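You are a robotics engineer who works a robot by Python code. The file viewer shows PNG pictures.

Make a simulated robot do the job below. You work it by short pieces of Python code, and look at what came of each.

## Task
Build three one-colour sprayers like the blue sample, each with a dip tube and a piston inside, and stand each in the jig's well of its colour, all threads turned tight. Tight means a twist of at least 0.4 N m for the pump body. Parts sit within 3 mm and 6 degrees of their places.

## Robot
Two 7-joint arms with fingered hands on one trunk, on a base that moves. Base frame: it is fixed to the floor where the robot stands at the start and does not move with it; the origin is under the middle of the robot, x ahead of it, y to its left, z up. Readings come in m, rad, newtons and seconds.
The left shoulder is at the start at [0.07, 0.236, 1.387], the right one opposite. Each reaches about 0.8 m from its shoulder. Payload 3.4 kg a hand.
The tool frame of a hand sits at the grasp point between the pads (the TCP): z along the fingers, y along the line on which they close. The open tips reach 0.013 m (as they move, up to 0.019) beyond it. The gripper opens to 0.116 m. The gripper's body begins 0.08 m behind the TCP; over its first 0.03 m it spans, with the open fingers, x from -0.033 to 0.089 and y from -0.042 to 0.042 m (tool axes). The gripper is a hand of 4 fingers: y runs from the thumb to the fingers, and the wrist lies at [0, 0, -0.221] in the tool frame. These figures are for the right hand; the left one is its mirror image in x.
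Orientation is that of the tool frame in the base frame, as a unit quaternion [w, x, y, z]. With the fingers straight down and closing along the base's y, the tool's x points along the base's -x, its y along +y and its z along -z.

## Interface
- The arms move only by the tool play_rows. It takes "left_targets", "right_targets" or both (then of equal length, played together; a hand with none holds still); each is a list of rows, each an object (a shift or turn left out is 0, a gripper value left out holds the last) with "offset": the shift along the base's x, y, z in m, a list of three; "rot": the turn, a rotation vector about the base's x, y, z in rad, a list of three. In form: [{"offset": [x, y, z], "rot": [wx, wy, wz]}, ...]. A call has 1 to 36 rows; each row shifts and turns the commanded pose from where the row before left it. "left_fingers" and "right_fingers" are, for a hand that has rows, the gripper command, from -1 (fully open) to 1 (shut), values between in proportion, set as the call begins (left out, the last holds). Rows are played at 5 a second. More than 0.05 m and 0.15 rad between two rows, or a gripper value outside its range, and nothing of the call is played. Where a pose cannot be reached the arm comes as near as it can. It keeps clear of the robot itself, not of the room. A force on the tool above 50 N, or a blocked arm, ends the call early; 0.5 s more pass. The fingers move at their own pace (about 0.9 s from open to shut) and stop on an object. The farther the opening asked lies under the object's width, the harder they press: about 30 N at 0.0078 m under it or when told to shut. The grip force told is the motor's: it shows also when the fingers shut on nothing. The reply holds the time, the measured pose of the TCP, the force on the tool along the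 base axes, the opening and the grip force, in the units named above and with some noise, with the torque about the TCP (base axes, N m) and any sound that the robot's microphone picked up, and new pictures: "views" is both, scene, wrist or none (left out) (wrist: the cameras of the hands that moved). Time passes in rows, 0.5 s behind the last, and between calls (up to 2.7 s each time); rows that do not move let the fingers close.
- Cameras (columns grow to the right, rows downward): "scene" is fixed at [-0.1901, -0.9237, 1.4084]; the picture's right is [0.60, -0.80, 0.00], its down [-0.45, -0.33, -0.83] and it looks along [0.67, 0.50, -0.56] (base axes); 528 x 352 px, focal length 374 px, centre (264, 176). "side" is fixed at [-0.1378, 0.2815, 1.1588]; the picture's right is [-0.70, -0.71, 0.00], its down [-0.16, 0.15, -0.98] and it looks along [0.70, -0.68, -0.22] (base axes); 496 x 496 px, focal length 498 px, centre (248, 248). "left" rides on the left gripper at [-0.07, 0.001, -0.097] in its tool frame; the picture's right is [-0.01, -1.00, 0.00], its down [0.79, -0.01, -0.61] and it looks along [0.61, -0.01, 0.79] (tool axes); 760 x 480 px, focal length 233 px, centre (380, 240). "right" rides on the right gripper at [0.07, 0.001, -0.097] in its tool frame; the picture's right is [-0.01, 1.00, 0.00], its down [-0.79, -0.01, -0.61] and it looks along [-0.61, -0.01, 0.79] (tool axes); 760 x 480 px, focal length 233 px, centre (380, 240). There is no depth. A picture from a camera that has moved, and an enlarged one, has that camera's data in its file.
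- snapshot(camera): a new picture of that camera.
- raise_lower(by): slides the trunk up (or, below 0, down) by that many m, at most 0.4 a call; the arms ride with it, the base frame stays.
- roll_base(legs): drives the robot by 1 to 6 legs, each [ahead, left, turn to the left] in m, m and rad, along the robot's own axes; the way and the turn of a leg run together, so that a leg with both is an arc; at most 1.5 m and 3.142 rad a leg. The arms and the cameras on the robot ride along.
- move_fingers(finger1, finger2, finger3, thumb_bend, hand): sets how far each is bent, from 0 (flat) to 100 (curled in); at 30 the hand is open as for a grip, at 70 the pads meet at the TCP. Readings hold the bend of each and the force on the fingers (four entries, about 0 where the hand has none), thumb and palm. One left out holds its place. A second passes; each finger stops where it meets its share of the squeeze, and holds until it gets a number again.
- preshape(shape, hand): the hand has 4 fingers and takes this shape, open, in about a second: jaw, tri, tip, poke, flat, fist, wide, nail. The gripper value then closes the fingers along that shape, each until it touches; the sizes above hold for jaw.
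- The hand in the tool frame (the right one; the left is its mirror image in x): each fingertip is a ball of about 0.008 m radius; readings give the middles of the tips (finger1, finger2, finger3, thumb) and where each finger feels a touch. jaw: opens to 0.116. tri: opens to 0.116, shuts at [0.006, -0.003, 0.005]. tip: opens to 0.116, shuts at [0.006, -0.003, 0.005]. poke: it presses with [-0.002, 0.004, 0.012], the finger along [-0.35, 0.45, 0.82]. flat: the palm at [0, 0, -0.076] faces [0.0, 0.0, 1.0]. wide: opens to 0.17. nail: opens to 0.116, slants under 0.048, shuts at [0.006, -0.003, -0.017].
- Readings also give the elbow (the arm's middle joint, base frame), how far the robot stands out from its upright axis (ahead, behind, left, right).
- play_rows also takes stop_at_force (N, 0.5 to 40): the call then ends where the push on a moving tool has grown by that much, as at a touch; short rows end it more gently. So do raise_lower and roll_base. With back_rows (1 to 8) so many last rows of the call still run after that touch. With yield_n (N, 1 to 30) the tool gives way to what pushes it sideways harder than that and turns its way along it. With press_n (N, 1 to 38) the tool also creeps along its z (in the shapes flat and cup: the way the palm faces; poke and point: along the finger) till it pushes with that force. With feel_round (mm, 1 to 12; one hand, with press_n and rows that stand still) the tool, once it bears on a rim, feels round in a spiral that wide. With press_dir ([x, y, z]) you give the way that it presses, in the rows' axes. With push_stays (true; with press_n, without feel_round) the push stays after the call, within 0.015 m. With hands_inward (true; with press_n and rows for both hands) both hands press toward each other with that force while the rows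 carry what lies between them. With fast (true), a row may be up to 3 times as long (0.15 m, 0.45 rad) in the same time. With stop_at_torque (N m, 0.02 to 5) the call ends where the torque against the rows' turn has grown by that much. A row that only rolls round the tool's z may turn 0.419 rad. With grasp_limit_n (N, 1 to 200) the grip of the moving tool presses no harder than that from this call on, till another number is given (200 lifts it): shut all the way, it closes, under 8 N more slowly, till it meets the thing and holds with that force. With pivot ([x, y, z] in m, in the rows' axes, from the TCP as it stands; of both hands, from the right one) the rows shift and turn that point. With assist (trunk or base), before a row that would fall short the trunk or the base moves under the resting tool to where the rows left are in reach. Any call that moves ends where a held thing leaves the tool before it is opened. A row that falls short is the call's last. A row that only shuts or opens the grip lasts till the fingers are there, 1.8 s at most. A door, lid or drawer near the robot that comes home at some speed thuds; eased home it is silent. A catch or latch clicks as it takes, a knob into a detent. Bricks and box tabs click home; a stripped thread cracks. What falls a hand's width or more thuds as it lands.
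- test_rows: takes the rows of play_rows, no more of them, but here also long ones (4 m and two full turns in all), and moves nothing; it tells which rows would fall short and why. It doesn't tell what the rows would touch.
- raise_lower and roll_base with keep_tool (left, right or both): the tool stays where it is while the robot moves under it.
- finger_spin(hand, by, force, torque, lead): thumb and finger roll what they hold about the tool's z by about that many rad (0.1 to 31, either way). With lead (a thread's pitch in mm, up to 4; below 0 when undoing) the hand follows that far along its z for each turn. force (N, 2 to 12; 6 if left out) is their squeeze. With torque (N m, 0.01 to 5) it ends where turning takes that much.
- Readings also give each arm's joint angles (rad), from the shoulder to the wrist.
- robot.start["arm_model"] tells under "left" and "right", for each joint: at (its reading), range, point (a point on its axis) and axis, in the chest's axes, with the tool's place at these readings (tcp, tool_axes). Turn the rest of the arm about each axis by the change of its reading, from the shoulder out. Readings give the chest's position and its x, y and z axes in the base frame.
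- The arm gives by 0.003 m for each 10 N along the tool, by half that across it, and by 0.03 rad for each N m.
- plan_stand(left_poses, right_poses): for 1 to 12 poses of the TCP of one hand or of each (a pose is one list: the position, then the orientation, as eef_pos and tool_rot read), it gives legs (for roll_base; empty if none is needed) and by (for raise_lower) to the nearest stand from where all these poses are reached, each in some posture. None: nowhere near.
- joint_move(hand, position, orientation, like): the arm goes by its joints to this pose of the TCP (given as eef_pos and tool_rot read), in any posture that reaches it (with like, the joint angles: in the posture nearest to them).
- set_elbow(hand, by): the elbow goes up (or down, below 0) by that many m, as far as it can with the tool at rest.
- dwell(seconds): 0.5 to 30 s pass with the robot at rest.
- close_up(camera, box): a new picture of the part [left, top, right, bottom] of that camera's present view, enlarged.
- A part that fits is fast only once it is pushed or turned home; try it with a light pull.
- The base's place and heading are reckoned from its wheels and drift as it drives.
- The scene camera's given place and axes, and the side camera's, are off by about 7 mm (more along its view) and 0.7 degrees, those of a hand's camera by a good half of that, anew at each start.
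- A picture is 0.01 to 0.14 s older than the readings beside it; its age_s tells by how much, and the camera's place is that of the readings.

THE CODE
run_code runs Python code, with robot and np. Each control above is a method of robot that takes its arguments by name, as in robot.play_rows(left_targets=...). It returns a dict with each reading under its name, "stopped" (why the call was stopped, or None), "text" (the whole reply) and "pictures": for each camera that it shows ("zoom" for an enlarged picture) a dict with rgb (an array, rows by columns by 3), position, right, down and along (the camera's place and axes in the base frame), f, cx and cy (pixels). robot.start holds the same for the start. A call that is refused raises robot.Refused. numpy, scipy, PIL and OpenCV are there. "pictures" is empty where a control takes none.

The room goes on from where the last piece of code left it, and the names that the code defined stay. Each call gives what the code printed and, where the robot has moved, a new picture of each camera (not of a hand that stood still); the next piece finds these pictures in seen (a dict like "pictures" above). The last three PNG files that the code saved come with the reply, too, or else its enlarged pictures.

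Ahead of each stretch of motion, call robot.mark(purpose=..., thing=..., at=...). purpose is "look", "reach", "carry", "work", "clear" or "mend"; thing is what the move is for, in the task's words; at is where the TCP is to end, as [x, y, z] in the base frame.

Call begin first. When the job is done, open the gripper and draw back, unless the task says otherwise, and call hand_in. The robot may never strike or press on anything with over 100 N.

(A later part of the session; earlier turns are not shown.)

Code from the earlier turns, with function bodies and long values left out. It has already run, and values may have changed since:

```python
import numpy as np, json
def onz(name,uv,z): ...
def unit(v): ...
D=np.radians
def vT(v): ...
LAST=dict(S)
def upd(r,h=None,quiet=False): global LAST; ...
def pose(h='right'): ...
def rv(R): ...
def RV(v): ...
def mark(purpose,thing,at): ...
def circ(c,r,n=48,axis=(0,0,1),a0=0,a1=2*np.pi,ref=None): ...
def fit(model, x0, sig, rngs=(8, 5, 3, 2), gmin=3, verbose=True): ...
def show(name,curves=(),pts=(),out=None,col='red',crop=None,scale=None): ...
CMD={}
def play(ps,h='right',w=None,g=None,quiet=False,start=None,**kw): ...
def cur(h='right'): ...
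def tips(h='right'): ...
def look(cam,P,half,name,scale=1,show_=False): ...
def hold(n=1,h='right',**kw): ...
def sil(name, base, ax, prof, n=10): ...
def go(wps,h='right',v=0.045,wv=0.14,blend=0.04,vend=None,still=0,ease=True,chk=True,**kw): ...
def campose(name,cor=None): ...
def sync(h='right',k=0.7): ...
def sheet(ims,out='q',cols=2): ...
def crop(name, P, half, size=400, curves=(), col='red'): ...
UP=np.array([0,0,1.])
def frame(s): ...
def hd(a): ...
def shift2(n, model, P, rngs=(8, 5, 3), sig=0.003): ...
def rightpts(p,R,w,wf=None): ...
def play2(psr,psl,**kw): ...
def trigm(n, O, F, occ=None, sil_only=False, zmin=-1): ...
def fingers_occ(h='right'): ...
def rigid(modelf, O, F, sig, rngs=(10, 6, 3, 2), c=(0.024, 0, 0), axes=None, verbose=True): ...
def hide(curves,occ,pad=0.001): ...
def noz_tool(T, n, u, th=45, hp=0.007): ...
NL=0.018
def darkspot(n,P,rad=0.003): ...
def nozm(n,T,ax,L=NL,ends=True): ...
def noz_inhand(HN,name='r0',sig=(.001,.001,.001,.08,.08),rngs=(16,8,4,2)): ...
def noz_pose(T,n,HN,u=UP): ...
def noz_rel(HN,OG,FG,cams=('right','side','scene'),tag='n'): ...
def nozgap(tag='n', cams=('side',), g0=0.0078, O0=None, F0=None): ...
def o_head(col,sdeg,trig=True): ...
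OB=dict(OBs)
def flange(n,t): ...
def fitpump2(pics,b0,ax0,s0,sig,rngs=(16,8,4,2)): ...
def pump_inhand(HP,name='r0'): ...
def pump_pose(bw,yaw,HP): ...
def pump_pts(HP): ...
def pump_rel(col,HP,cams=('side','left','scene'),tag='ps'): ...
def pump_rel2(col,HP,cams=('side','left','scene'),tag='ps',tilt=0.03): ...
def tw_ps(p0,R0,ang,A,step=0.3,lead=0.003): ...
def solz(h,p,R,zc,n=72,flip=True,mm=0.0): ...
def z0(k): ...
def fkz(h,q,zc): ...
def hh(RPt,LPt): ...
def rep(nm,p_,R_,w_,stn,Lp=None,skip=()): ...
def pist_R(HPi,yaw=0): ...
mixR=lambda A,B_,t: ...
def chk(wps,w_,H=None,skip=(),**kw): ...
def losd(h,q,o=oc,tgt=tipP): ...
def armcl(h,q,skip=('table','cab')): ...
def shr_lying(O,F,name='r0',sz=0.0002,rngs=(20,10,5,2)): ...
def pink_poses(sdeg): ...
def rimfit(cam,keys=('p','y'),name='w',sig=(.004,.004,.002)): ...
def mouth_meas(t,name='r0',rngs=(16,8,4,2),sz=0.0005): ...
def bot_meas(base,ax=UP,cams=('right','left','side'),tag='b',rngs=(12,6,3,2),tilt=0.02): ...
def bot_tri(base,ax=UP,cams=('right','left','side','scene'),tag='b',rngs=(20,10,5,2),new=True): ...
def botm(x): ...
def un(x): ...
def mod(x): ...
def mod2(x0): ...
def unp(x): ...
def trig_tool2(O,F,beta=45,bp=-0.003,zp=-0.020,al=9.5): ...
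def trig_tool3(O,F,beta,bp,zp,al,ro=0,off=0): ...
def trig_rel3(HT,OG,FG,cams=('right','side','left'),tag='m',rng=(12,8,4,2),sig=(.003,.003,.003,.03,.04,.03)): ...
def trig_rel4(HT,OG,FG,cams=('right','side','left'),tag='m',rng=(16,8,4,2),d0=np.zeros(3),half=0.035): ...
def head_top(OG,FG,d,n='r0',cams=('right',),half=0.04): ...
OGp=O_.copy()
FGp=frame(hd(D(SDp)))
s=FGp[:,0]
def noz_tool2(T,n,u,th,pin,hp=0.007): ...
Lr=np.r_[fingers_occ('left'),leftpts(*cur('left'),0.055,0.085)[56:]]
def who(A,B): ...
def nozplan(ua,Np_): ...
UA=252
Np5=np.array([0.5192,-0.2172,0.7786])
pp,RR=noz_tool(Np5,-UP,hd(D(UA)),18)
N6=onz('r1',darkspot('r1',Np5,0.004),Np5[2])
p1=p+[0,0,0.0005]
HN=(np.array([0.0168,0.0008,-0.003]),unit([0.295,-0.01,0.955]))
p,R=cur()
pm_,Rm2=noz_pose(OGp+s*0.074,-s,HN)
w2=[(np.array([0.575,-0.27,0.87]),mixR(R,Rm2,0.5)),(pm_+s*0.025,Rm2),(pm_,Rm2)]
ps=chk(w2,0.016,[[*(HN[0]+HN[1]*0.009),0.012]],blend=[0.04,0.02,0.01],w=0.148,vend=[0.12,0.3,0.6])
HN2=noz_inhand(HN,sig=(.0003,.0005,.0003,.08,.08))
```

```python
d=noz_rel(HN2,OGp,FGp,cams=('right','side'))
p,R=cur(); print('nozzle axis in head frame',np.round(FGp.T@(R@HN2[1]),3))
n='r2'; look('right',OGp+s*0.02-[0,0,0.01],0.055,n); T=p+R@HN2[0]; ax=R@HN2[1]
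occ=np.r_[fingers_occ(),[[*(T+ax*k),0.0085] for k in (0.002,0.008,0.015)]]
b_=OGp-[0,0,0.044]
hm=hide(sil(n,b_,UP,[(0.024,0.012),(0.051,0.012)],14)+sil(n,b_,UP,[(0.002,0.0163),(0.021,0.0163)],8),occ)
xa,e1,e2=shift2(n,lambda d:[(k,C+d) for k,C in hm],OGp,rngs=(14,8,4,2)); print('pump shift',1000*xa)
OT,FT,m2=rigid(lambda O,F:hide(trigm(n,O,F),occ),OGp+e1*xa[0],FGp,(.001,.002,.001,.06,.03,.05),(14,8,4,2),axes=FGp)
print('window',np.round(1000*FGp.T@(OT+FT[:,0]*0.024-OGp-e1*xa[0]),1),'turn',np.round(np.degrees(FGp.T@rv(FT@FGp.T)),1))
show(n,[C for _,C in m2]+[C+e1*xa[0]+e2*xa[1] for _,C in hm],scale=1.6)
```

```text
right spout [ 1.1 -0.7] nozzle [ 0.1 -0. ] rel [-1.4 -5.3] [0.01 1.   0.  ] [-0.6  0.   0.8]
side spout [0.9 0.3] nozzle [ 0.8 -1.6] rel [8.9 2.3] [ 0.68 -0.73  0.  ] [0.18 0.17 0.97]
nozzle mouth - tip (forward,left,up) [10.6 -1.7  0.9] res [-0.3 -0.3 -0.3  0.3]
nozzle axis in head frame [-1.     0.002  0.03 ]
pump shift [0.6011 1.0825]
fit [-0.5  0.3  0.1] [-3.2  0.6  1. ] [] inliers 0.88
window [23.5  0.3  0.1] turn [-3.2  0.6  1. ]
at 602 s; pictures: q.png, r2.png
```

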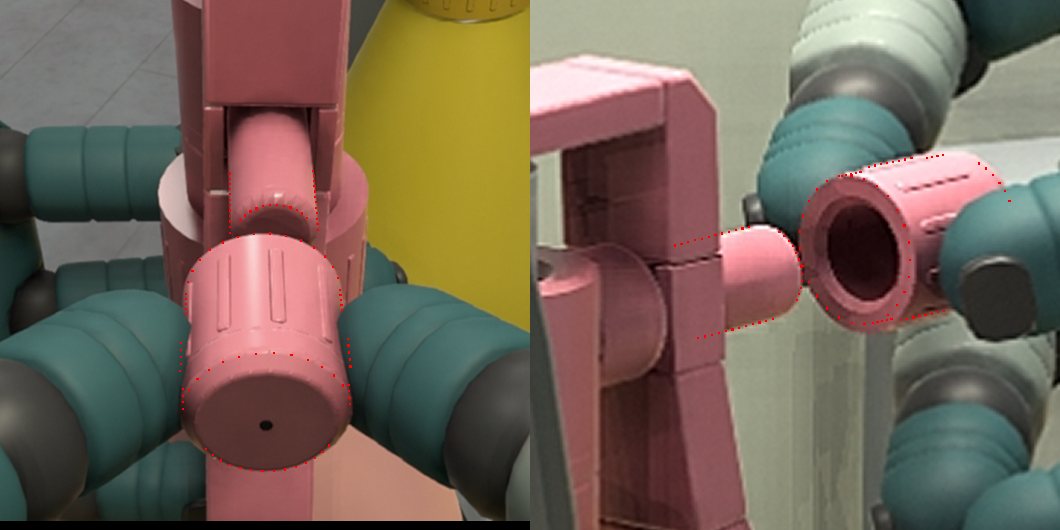

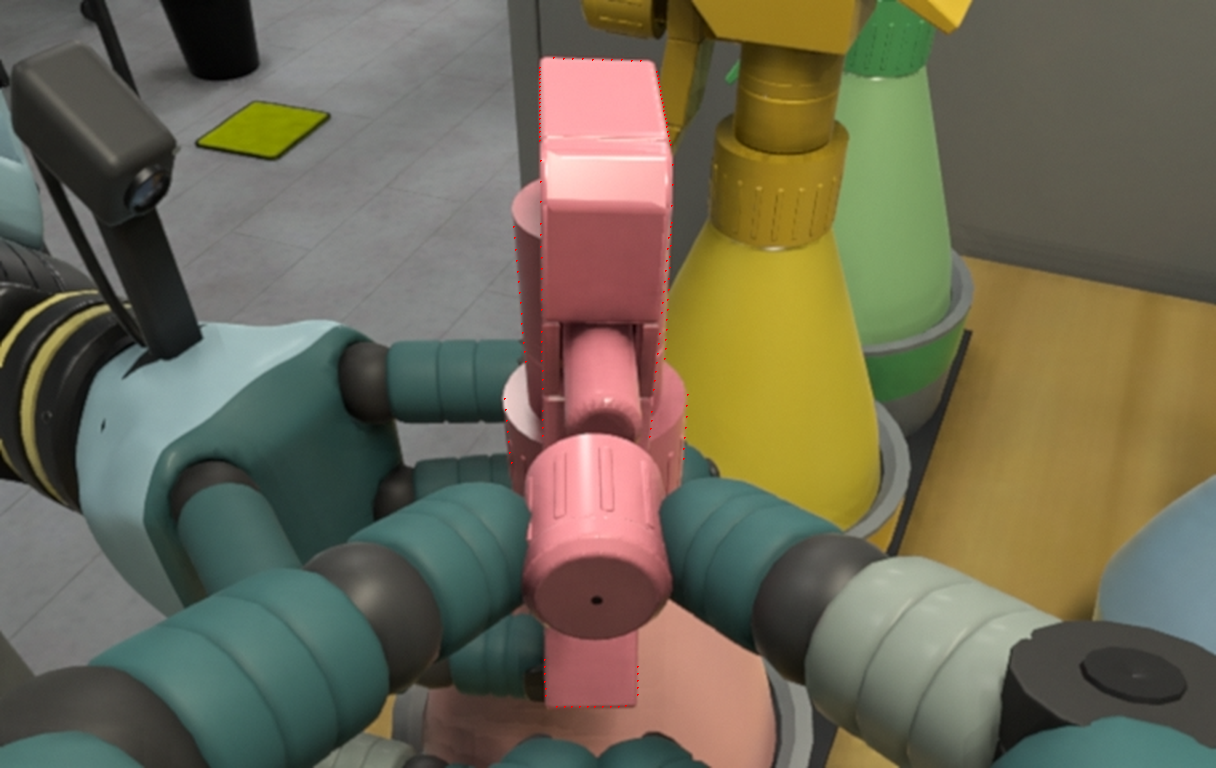

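```python
pA,RA_=pose(); pc,Rc_=cur(); tipA=(pA+RA_@(HN2[0]+HN2[1]*NL))-d   # spout tip in the arm's own readings
OGp=OGp+FGp[:,1]*0.0006; SDp=-64.9; FGp=frame(hd(D(SDp))); s=FGp[:,0]
HNp=(HN2[0],unit(HN2[1]*0.6+HN[1]*0.4))
def nozat(k,up=0): return noz_pose(tipA+s*(k+NL)+[0,0,up],-s,HNp)
def nozoff(): p,R=pose(); return np.round(1000*FGp.T@(p+R@(HNp[0]+HNp[1]*NL)-tipA),1)
print(nozoff())
r=play([nozat(0.008),nozat(0.004),nozat(0.002),nozat(0.002)]); print(nozoff())
ims=[]
for cam in ('right','side'):
    look(cam,OGp+s*0.047,0.025,'a'+cam); ims.append(crop('a'+cam,OGp+s*0.047,0.022,600))
sheet(ims,'q',2)
```

```text
[10.6 -1.9  0.7]
right t=602.5 p [ 0.599  -0.1615  0.9109] z [-0.398  0.863 -0.311] y [0.908 0.419 0.001] F [ 0.3 -0.3  0.4] M [ 0.02 -0.04  0.  ] w 0.0069 gf 5.2 
   q [ 0.52  0.88 -1.02  1.23  2.42 -1.32 -0.46] elbow [ 0.45  -0.464  1.138] chest z 1.2989 stopped None
   >> right joints allow a turn about the tool's z of: [3.665, -2.618] | stops so far: 1, the hardest at 55 N
   err mm [ 0.5 -0.2 -1.1] rot [ 0.001 -0.     0.003]
[ 2.4  0.3 -1.1]
at 603 s; pictures: scene, right, side, q.png
```

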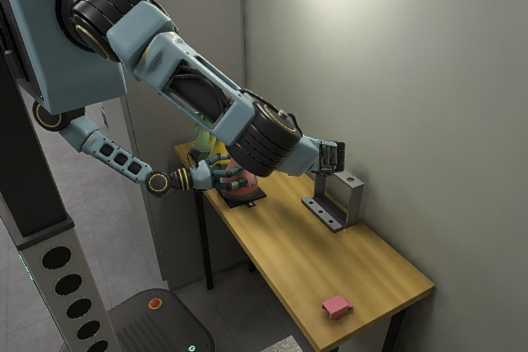

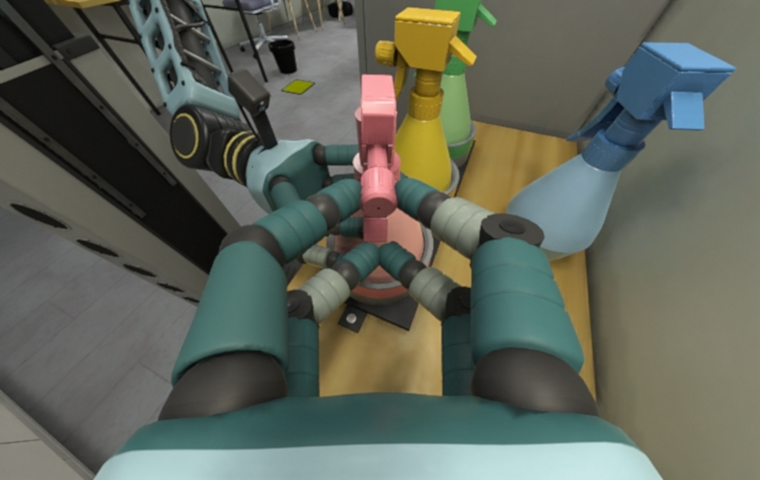

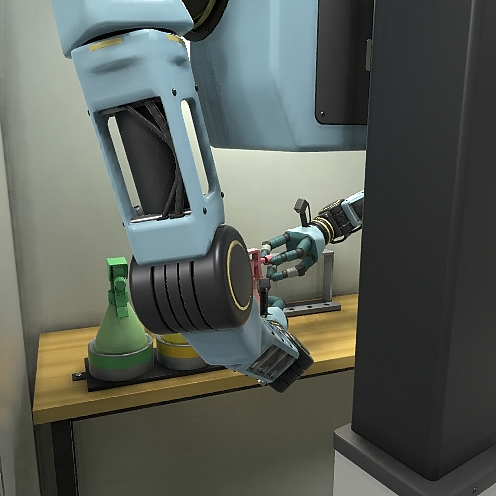

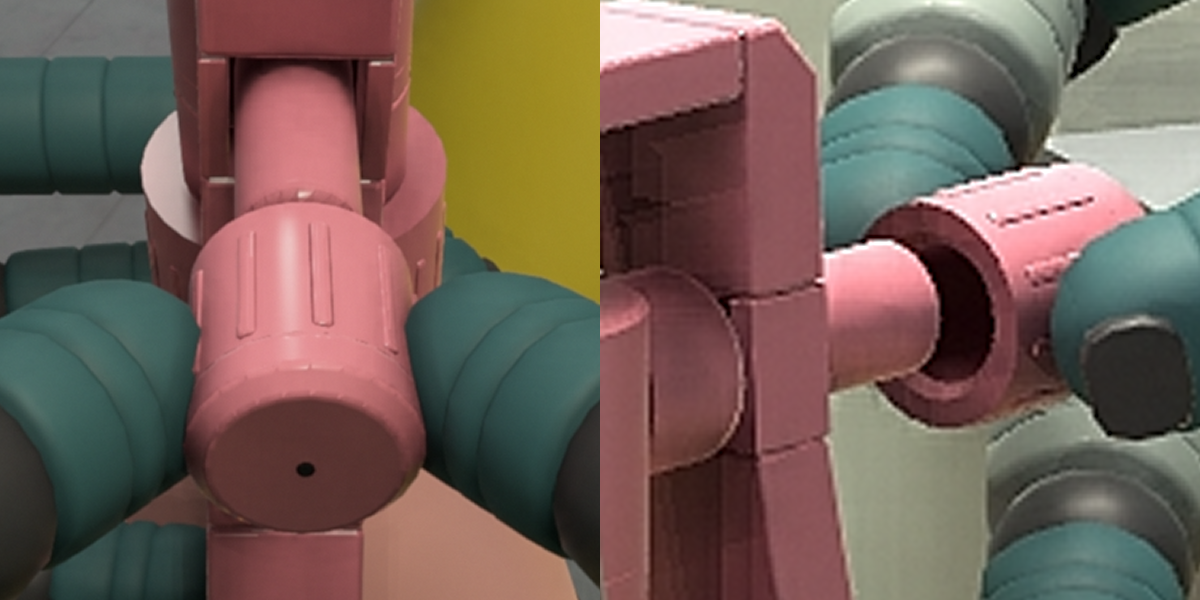

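```python
cor=FGp@[0,-0.0003,0.0009]
ps=[(nozat(k)[0]+cor,nozat(k)[1]) for k in (0.002,0.0,-0.0025,-0.005,-0.007,-0.009)]
r=play(ps,stop_at_force=3); print(nozoff(),'F along',vT(LAST['right_wrist_force'])@s); upd(r,'left',quiet=True); tips()
g,im=nozgap(O0=OGp,F0=FGp); look('right',OGp+s*0.04,0.025,'aright'); sheet([im,crop('aright',OGp+s*0.04,0.025,700)],'q',2)
```

```text
right t=604.2 p [ 0.5943 -0.1527  0.9135] z [-0.396  0.865 -0.309] y [0.909 0.417 0.001] F [ 1.  -2.6  0.3] M [ 0.06  0.01 -0.04] w 0.0069 gf 4.8 
   q [ 0.51  0.88 -1.02  1.27  2.41 -1.29 -0.44] elbow [ 0.449 -0.466  1.139] chest z 1.2989 stopped None
   >> right joints allow a turn about the tool's z of: [3.665, -2.618] | stops so far: 1, the hardest at 55 N
   err mm [ 0.7 -1.3  0.6] rot [0.003 0.    0.001]
[-7.5 -0.3  1.5] F along 2.7950932521312297
tips [[19.0, 13.5, 5.1], [-18.8, 6.4, 4.7], [-19.6, -6.2, 4.5], [19.3, -12.4, 5.0]] forces [5.3, 0.0, 0.0, 0.0, 5.5, 0.0] bend [66.0, 71.0, 71.0, 67.0]
gap trigger-nozzle 6.0 mm head moved [ 3.3 -2.3  2.8] pitch -2.7
at 604 s; pictures: scene, right, left, side, q.png
```

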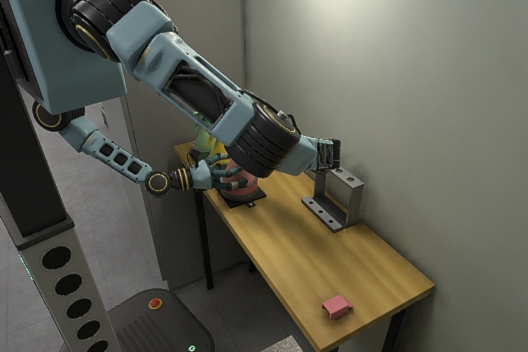

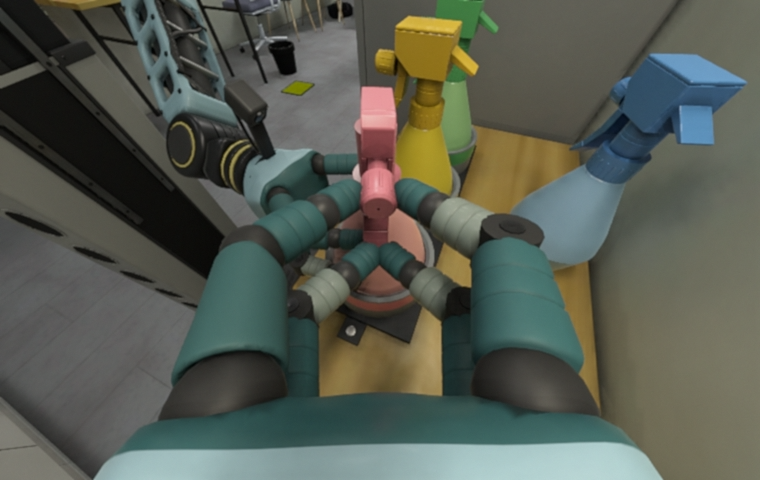

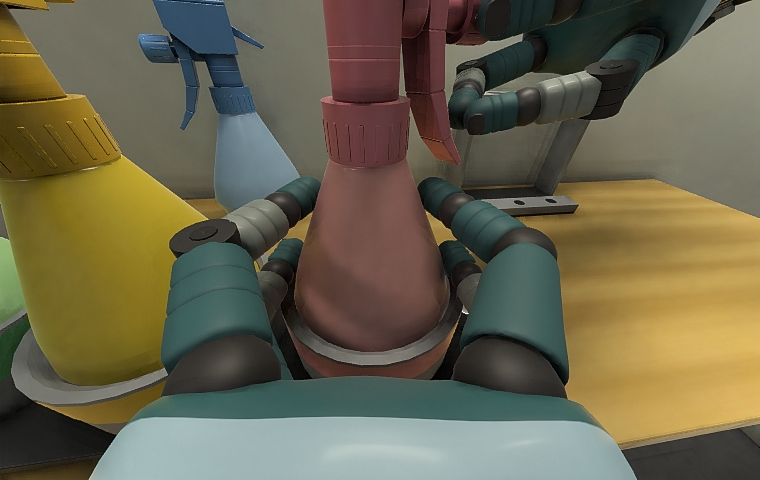

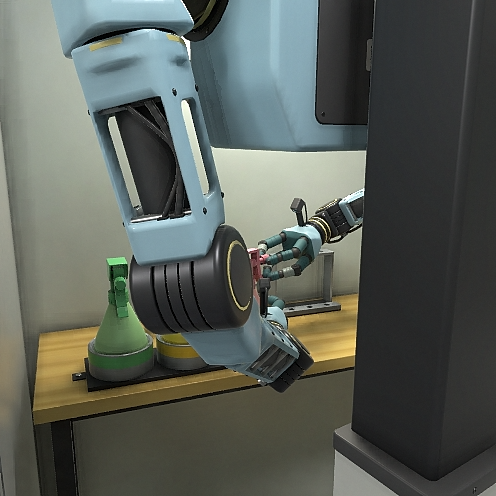

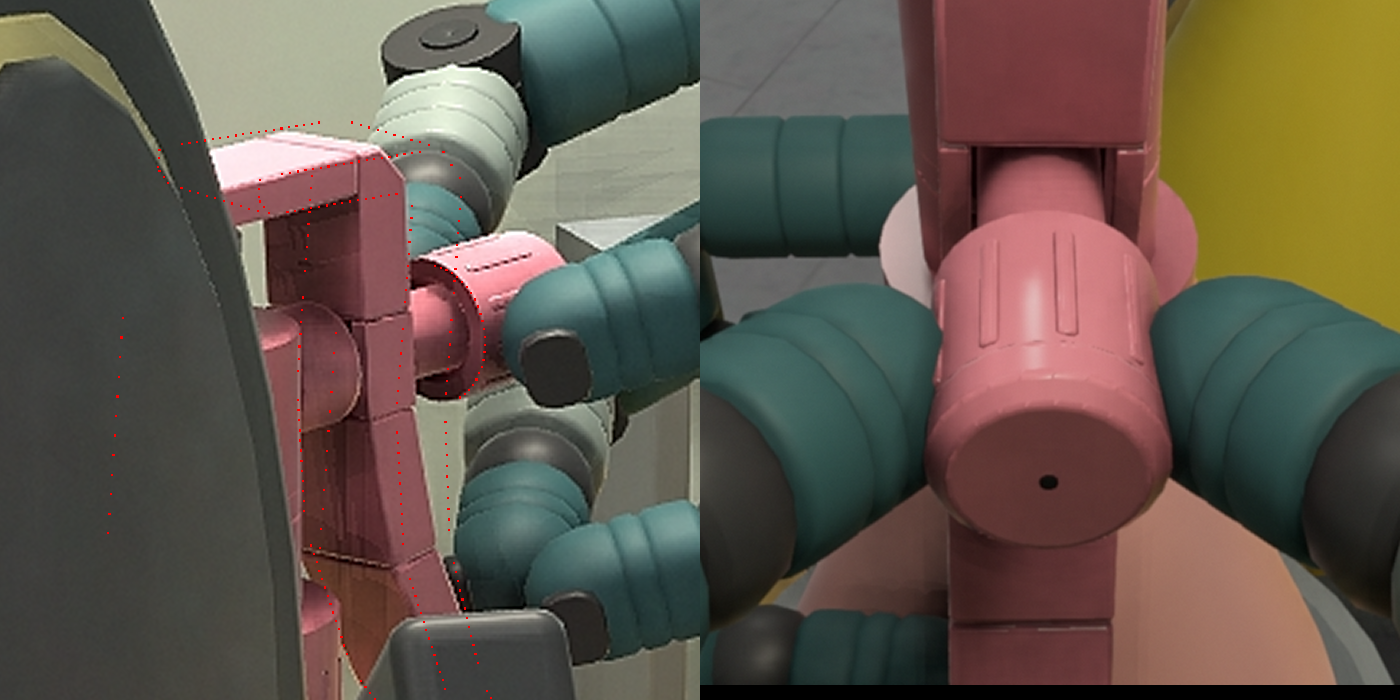

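```python
FTr=RV(s*D(-3.2))@FGp
def nozgap2(g0=0.009,dO=np.zeros(3),n='nside'):
    occ=np.concatenate([fingers_occ(h) for h in ('right','left')]); look('side',OGp+s*0.03,0.034,n); o=campose(n)[0]
    v=unit(OGp-o); e1=unit(np.cross(v,UP)); ax=np.array([e1,np.cross(e1,v),v]).T
    def keep(L,O): return [(k,C[m]) for k,C in L for m in [((C-O)@e1>0.008)&(C[:,2]>O[2]-0.028)] if m.sum()>=3]
    O,F,mm=rigid(lambda O,F:keep(hide(trigm(n,O,F),occ),O),OGp+e1*0.0006+dO,FTr,(.003,.002,.00005,.004,.004,.03),(16,8,4,2),c=(0.024,0,0),axes=ax,verbose=False)
    def m(x):
        a=unit(F[:,0]+UP*x[2]); E=O+F[:,0]*(0.028+x[0])+UP*x[1]
        return hide([(n,circ(E,0.008,20,a,-1.2,1.2,o-E))]+sil(n,E,a,[(0.0005,0.008),(0.004,0.008)],3)+sil(n,E,a,[(0.004,0.0083),(0.012,0.0083)],8)+sil(n,E,a,[(0.0135,0.008),(0.0165,0.008)],3),occ,0.0)
    L0=m([g0,0,0]); E0=O+F[:,0]*(0.028+g0)
    def m2(x): Q=RV(-FGp[:,1]*x[2]); return [(k,E0+F[:,0]*(x[0]-g0)+UP*x[1]+(C-E0)@Q.T) for k,C in L0]
    x=fit(m2,[g0,0,0],[.003,.0005,.06],rngs=(20,10,5,2),verbose=False)
    print('gap %.1f mm, nozzle up %.1f, nozzle pitch vs spout %.1f'%(1000*x[0],1000*x[1],np.degrees(x[2])),'window moved',np.round(1000*FGp.T@(O+F[:,0]*0.024-OGp-s*0.024-e1*0.0006),1),'head pitch %.1f'%np.degrees(np.arcsin(F[2,0])))
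    return x[0],crop(n,O+F[:,0]*0.032,0.026,700,[C for _,C in mm+m2(x)])
g,im=nozgap2(0.009,-s*0.0015); sheet([im],'q',1)
```

```text
gap 12.1 mm, nozzle up 0.3, nozzle pitch vs spout 2.9 window moved [-1.  -0.3  0.6] head pitch 0.5
at 604 s; pictures: q.png
```

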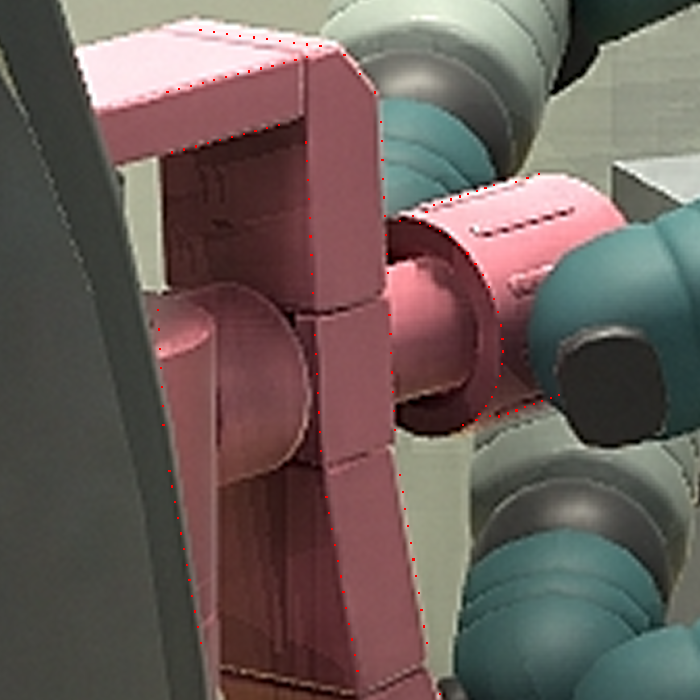

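```python
sync(); mark('work','nozzle',cur()[0]-s*0.009)
r=play2([cur()]*3,[cur('left')]*3,right_fingers=1,left_fingers=1,grasp_limit_n=12); tips(); tips('left'); print(nozoff(),'F',np.round(FGp.T@vT(LAST['right_wrist_force']),1))
g,im=nozgap2(0.010,-s*0.001); look('right',OGp+s*0.04,0.025,'aright'); sheet([im,crop('aright',OGp+s*0.04,0.025,700)],'q',2)
```

```text
right t=604.9 p [ 0.5941 -0.1524  0.9134] z [-0.396  0.865 -0.309] y [0.909 0.417 0.001] F [ 0.3 -2.3  0.3] M [0.02 0.03 0.01] w 0.0079 gf 12.6 
   q [ 0.51  0.88 -1.02  1.28  2.41 -1.29 -0.44] elbow [ 0.447 -0.465  1.136] chest z 1.2989 stopped None
   >> left joints allow a turn about the tool's z of: [0.0, -2.269] | right joints allow a turn about the tool's z of: [3.665, -2.618] | stops so far: 1, the hardest at 55 N
left t=604.9 p [ 0.568  -0.1032  0.8469] z [ 0.991 -0.137  0.002] y [ 0.137  0.991 -0.007] F [0.  1.9 4.4] M [-0.09 -0.    0.04] w 0.0514 gf 12.2 
   q [-0.15 -0.12 -0.88  1.    0.69  0.8   0.84] elbow [0.174 0.096 1.03 ] chest z 1.2989 stopped None
   >> left joints allow a turn about the tool's z of: [0.0, -2.269] | right joints allow a turn about the tool's z of: [3.665, -2.618] | stops so far: 1, the hardest at 55 N
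tips [[19.0, 13.5, 5.1], [-19.1, 5.7, 3.8], [-19.2, -4.6, 3.8], [18.8, -12.0, 4.5]] forces [11.9, 0.0, 0.0, 0.0, 12.5, 0.0] bend [66.0, 71.0, 71.0, 66.0]
tips [[-19.0, 31.8, 4.9], [19.2, 46.8, 5.0], [18.4, -41.5, 4.3], [-18.9, -26.2, 4.6]] forces [10.4, 9.9, 10.0, 0.0, 9.1, 0.0] bend [54.0, 43.0, 46.0, 57.0]
[-7.9 -0.3  1.4] F [ 2.2 -0.7  0.3]
gap 12.1 mm, nozzle up 0.3, nozzle pitch vs spout 4.4 window moved [-0.8 -0.   0.5] head pitch 0.4
at 605 s; pictures: scene, left, side, q.png
```

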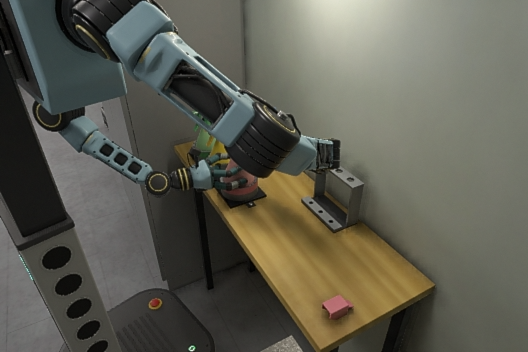

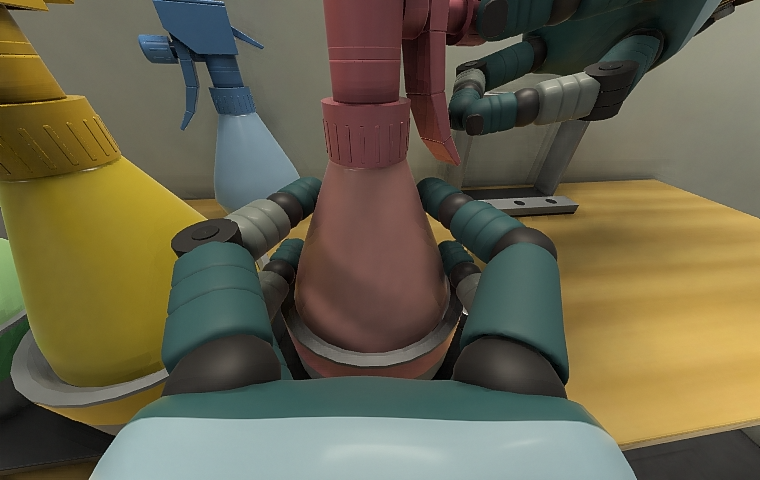

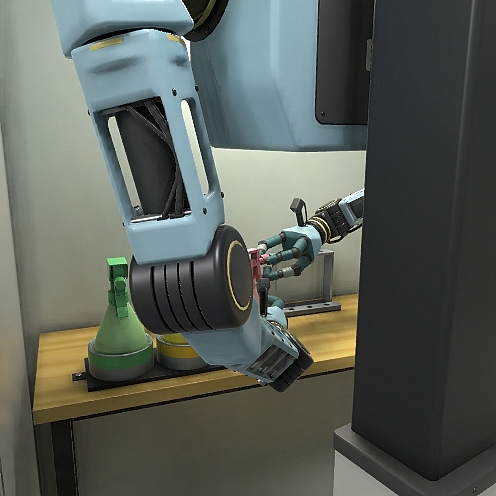

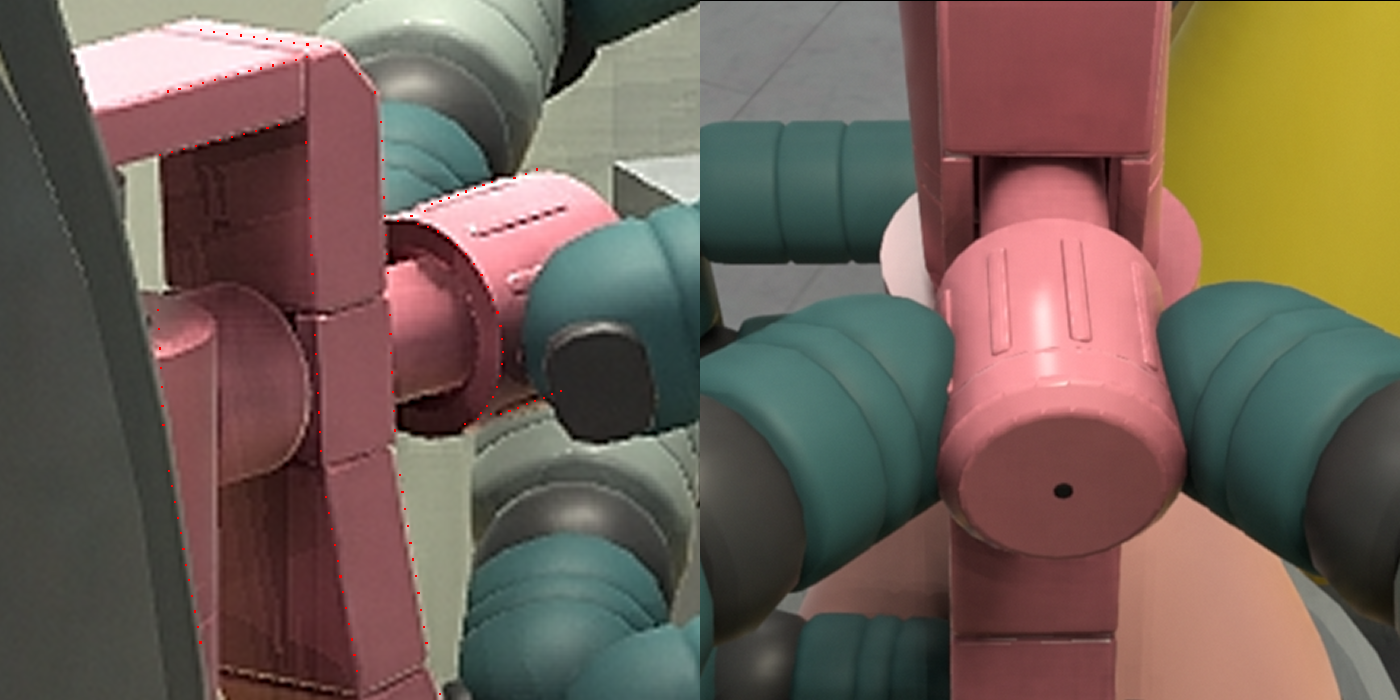

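```python
p,R=pose(); CMD['right']=(p-s*0.0004,cur()[1]); p,R=cur()
ps=[(p-s*k+[0,0,dz]-FGp[:,1]*0.0003,R) for k,dz in ((0,-0.0007),(0.0015,-0.0009),(0.003,-0.0008),(0.0045,-0.0006),(0.0045,-0.0006))]
r=play(ps,stop_at_force=7); print(nozoff(),'F',np.round(FGp.T@vT(LAST['right_wrist_force']),1)); tips()
g,im=nozgap2(0.009,-s*0.0015); look('right',OGp+s*0.04,0.025,'aright'); sheet([im,crop('aright',OGp+s*0.04,0.025,700)],'q',2)
```

```text
right t=606.1 p [ 0.5935 -0.1497  0.9134] z [-0.396  0.865 -0.309] y [0.909 0.417 0.001] F [ 0.6 -3.5  1.3] M [0.09 0.03 0.01] w 0.0079 gf 11.9 
   q [ 0.51  0.87 -1.02  1.27  2.4  -1.29 -0.44] elbow [ 0.45  -0.464  1.135] chest z 1.2989 stopped None
   >> right joints allow a turn about the tool's z of: [3.665, -2.618] | stops so far: 1, the hardest at 55 N
   err mm [ 1.7 -1.6  0.6] rot [0.002 0.    0.   ]
[-10.6   0.3   1.4] F [ 3.4 -1.   1.3]
tips [[19.0, 13.5, 5.1], [-19.1, 5.7, 3.8], [-19.2, -4.6, 3.8], [18.8, -12.0, 4.5]] forces [12.0, 0.0, 0.0, 0.0, 12.9, 0.0] bend [66.0, 71.0, 71.0, 66.0]
gap 10.5 mm, nozzle up 0.4, nozzle pitch vs spout -0.4 window moved [-1.2 -0.   0.7] head pitch 0.5
at 606 s; pictures: scene, side, q.png
```

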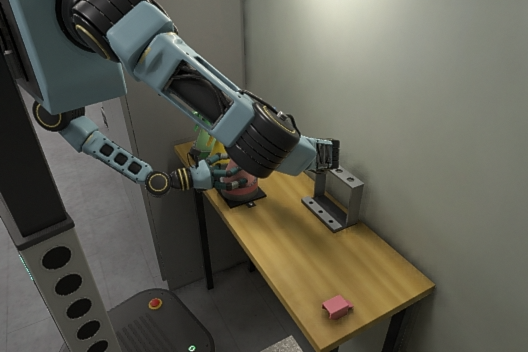

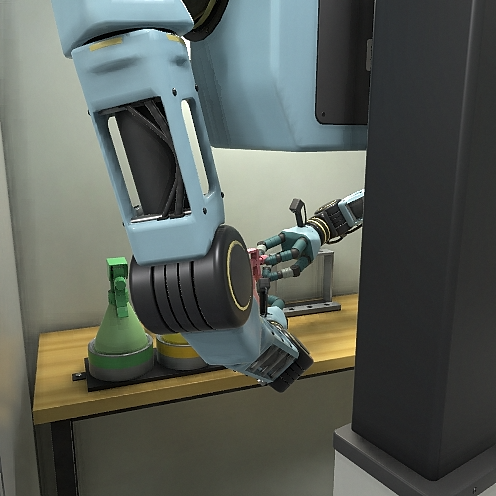

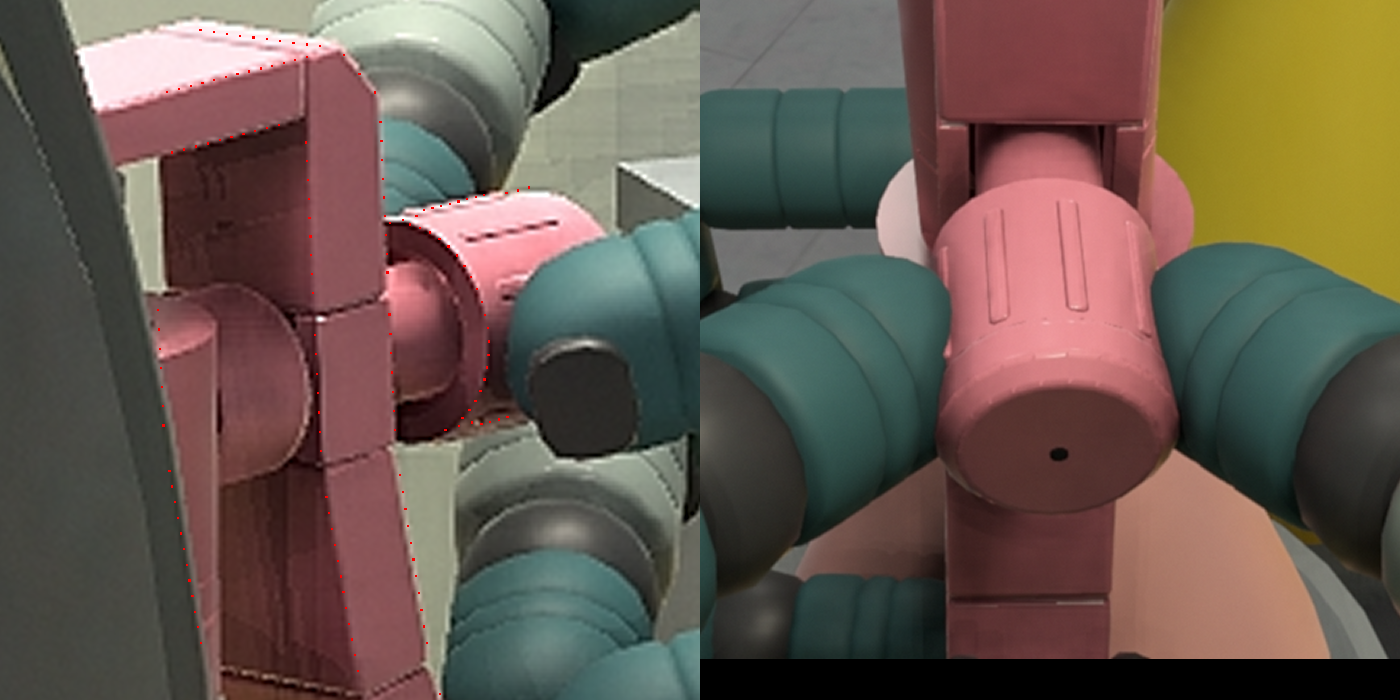

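```python
p,R=cur()
ps=[(p-s*k+[0,0,0.0002+0.11*k]-FGp[:,1]*0.0004,R) for k in (0.0015,0.003,0.0045,0.006,0.0075,0.0075)]
r=play(ps,stop_at_force=8); print(nozoff(),'F',np.round(FGp.T@vT(LAST['right_wrist_force']),1)); tips()
g,im=nozgap2(0.006,-s*0.0025); look('right',OGp+s*0.04,0.025,'aright'); sheet([im,crop('aright',OGp+s*0.04,0.025,700)],'q',2)
```

```text
right t=607.7 p [ 0.5886 -0.1437  0.9146] z [-0.395  0.866 -0.307] y [0.91  0.415 0.001] F [ 3.5 -7.5  1.6] M [ 0.13  0.08 -0.04] w 0.008 gf 11.9 
   q [ 0.5   0.88 -1.02  1.31  2.4  -1.26 -0.42] elbow [ 0.445 -0.469  1.139] chest z 1.2998 stopped None
   >> right joints allow a turn about the tool's z of: [3.665, -2.618] | stops so far: 1, the hardest at 55 N
   err mm [ 0.4 -2.2  0.8] rot [ 0.004  0.001 -0.002]
[-18.1  -1.5   2.7] F [8.3 0.  1.6]
tips [[19.0, 13.5, 5.1], [-19.1, 5.7, 3.8], [-19.2, -4.6, 3.8], [18.8, -12.0, 4.5]] forces [13.6, 0.0, 0.1, 0.0, 13.8, 0.1] bend [66.0, 71.0, 71.0, 66.0]
gap 8.2 mm, nozzle up 1.2, nozzle pitch vs spout 2.4 window moved [-3.1  0.9  1. ] head pitch 1.0
at 608 s; pictures: scene, right, left, side, q.png
```

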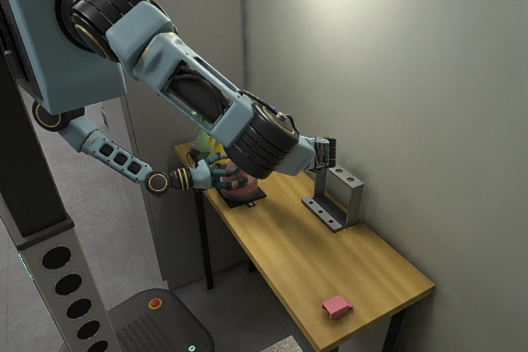

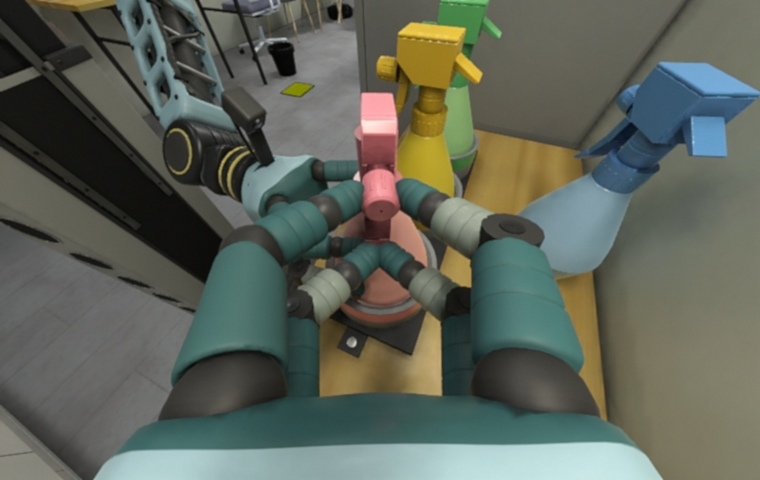

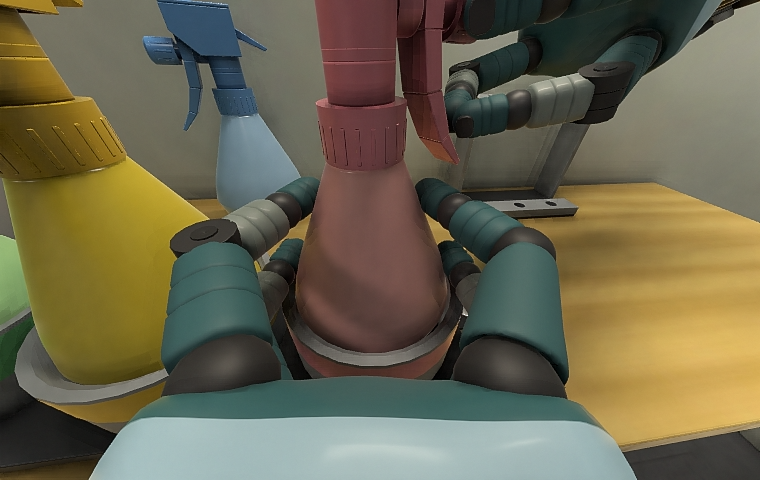

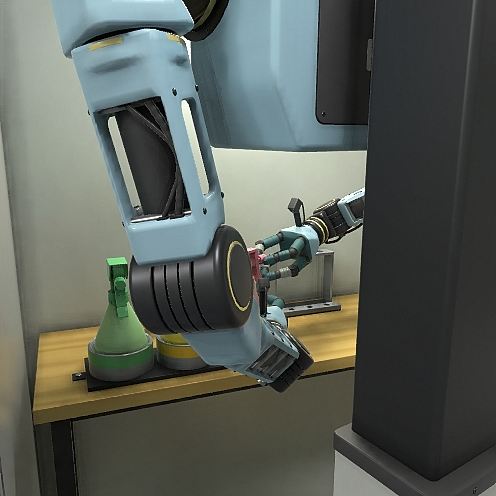

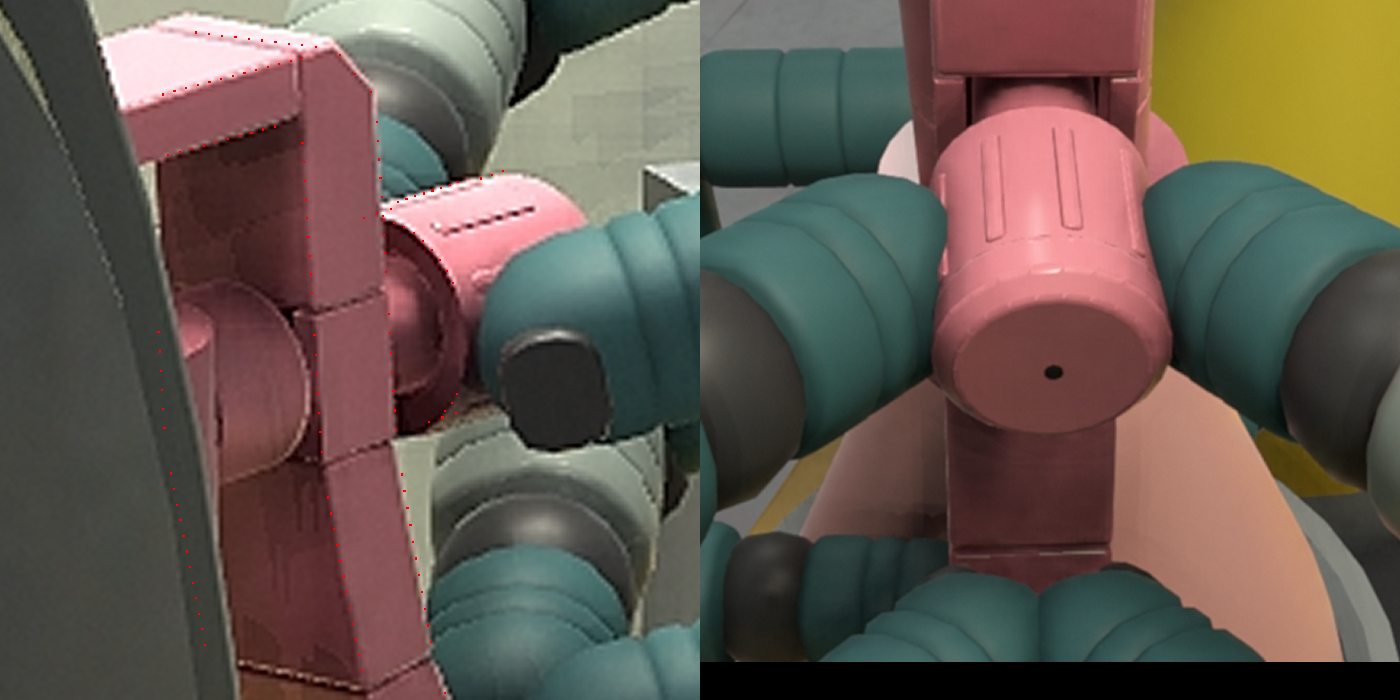

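```python
p,R=cur()
ps=[(p-s*k+[0,0,0.15*k],R) for k in (0.001,0.002,0.003,0.004,0.004)]
r=play(ps,stop_at_force=6); print(nozoff(),'F',np.round(FGp.T@vT(LAST['right_wrist_force']),1)); tips()
g,im=nozgap2(0.005,-s*0.004); look('right',OGp+s*0.04,0.025,'aright'); sheet([im,crop('aright',OGp+s*0.036,0.025,700)],'q',2)
```

```text
right t=609.1 p [ 0.5867 -0.1409  0.913 ] z [-0.394  0.867 -0.306] y [0.91  0.414 0.002] F [ 2.5 -8.1  3.4] M [0.15 0.05 0.  ] w 0.0081 gf 12.1 
   q [ 0.5   0.87 -1.02  1.31  2.4  -1.25 -0.42] elbow [ 0.447 -0.467  1.135] chest z 1.2998 stopped None
   >> right joints allow a turn about the tool's z of: [3.665, -2.793] | heard: snap | stops so far: 1, the hardest at 55 N
   err mm [ 0.1 -3.1 -1.4] rot [ 0.005  0.    -0.002]
[-21.4  -2.1   1.1] F [ 8.4 -1.2  3.4]
tips [[19.0, 13.5, 5.1], [-19.1, 5.7, 3.8], [-19.2, -4.6, 3.8], [18.8, -12.0, 4.5]] forces [13.2, 0.1, 0.0, 0.0, 14.1, 0.0] bend [66.0, 71.0, 71.0, 66.0]
gap 4.7 mm, nozzle up 1.2, nozzle pitch vs spout 1.4 window moved [-3.8  0.3  1.3] head pitch 1.1
at 609 s; pictures: scene, right, side, q.png
```

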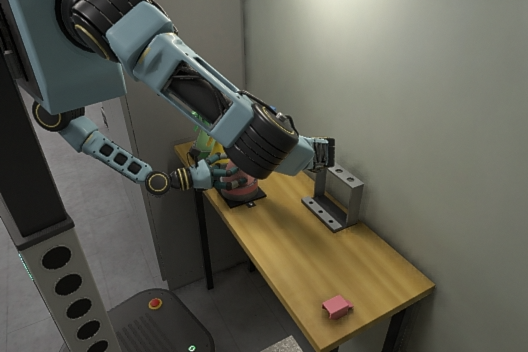

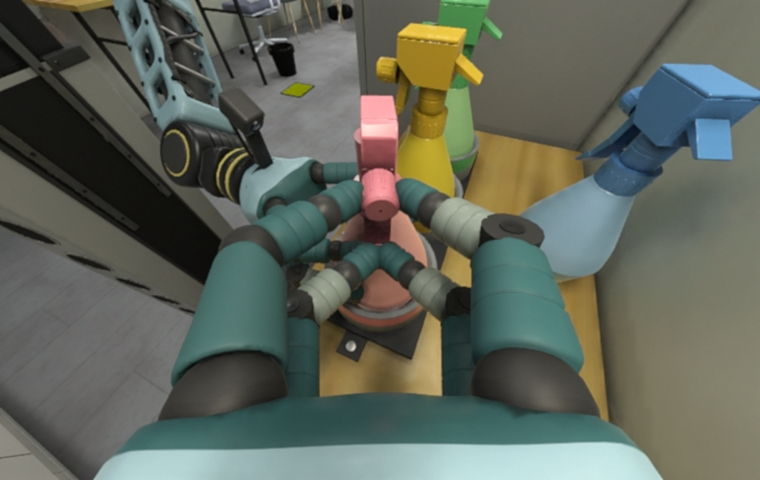

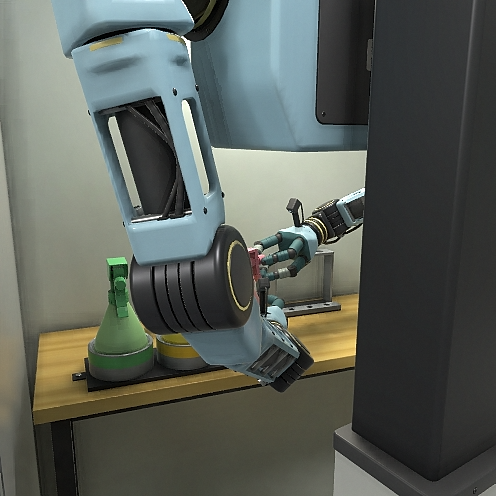

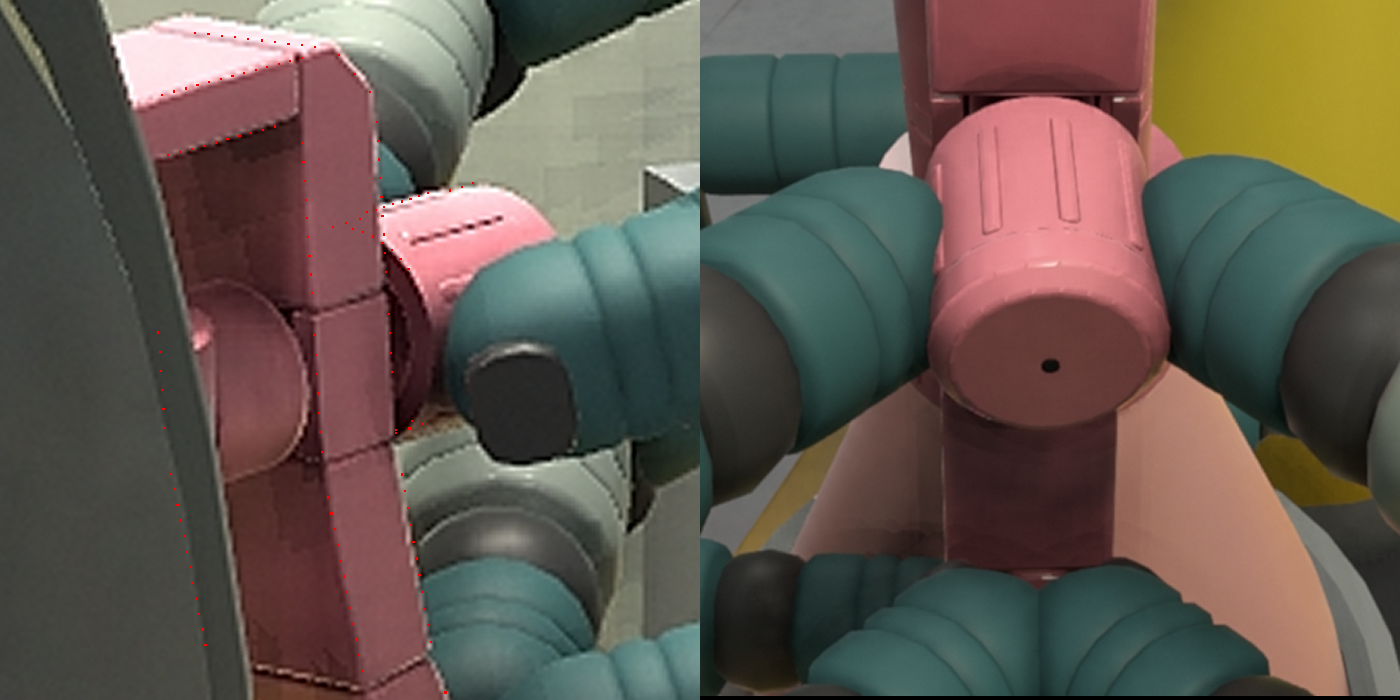

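```python
p,R=cur(); off=FGp.T@(p+R@(HNp[0]+HNp[1]*NL)-tipA); print(np.round(1000*off,1))
tg_=np.array([-0.0102,-0.0005,0.0])
ps=[(p+FGp@((tg_-off)*f),R) for f in (0.15,0.4,0.65,0.85,1,1,1)]
r=play(ps); upd(r,'left',quiet=True); print(nozoff(),'F',np.round(FGp.T@vT(LAST['right_wrist_force']),1),np.round(FGp.T@vT(LAST['left_wrist_force']),1)); tips()
g,im=nozgap2(0.0047,s*0.001); look('right',OGp+s*0.04,0.025,'aright'); sheet([im,crop('aright',OGp+s*0.04,0.025,700)],'q',2)
```

```text
[-24.3  -0.9   2.4]
right t=610.6 p [ 0.591  -0.1497  0.9115] z [-0.398  0.862 -0.314] y [ 0.908  0.419 -0.001] F [-0.9  2.3 -1.6] M [-0.09 -0.    0.02] w 0.0072 gf 12.2 
   q [ 0.5   0.87 -1.01  1.28  2.4  -1.28 -0.43] elbow [ 0.448 -0.467  1.137] chest z 1.2987 stopped None
   >> right joints allow a turn about the tool's z of: [3.665, -2.618] | stops so far: 1, the hardest at 55 N
   err mm [-1.9  0.7 -0.5] rot [-0.003 -0.     0.003]
[-11.7  -2.   -0.6] F [-2.5  0.2 -1.6] [3.7 0.6 4. ]
tips [[19.0, 13.5, 5.1], [-19.1, 5.7, 3.8], [-19.2, -4.6, 3.8], [18.8, -12.0, 4.5]] forces [10.7, 0.0, 0.0, 0.0, 10.4, 0.1] bend [66.0, 71.0, 71.0, 66.0]
gap 3.7 mm, nozzle up 0.3, nozzle pitch vs spout 0.8 window moved [ 2.3 -1.2  0.4] head pitch -0.4
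at 611 s; pictures: scene, right, left, side, q.png
```

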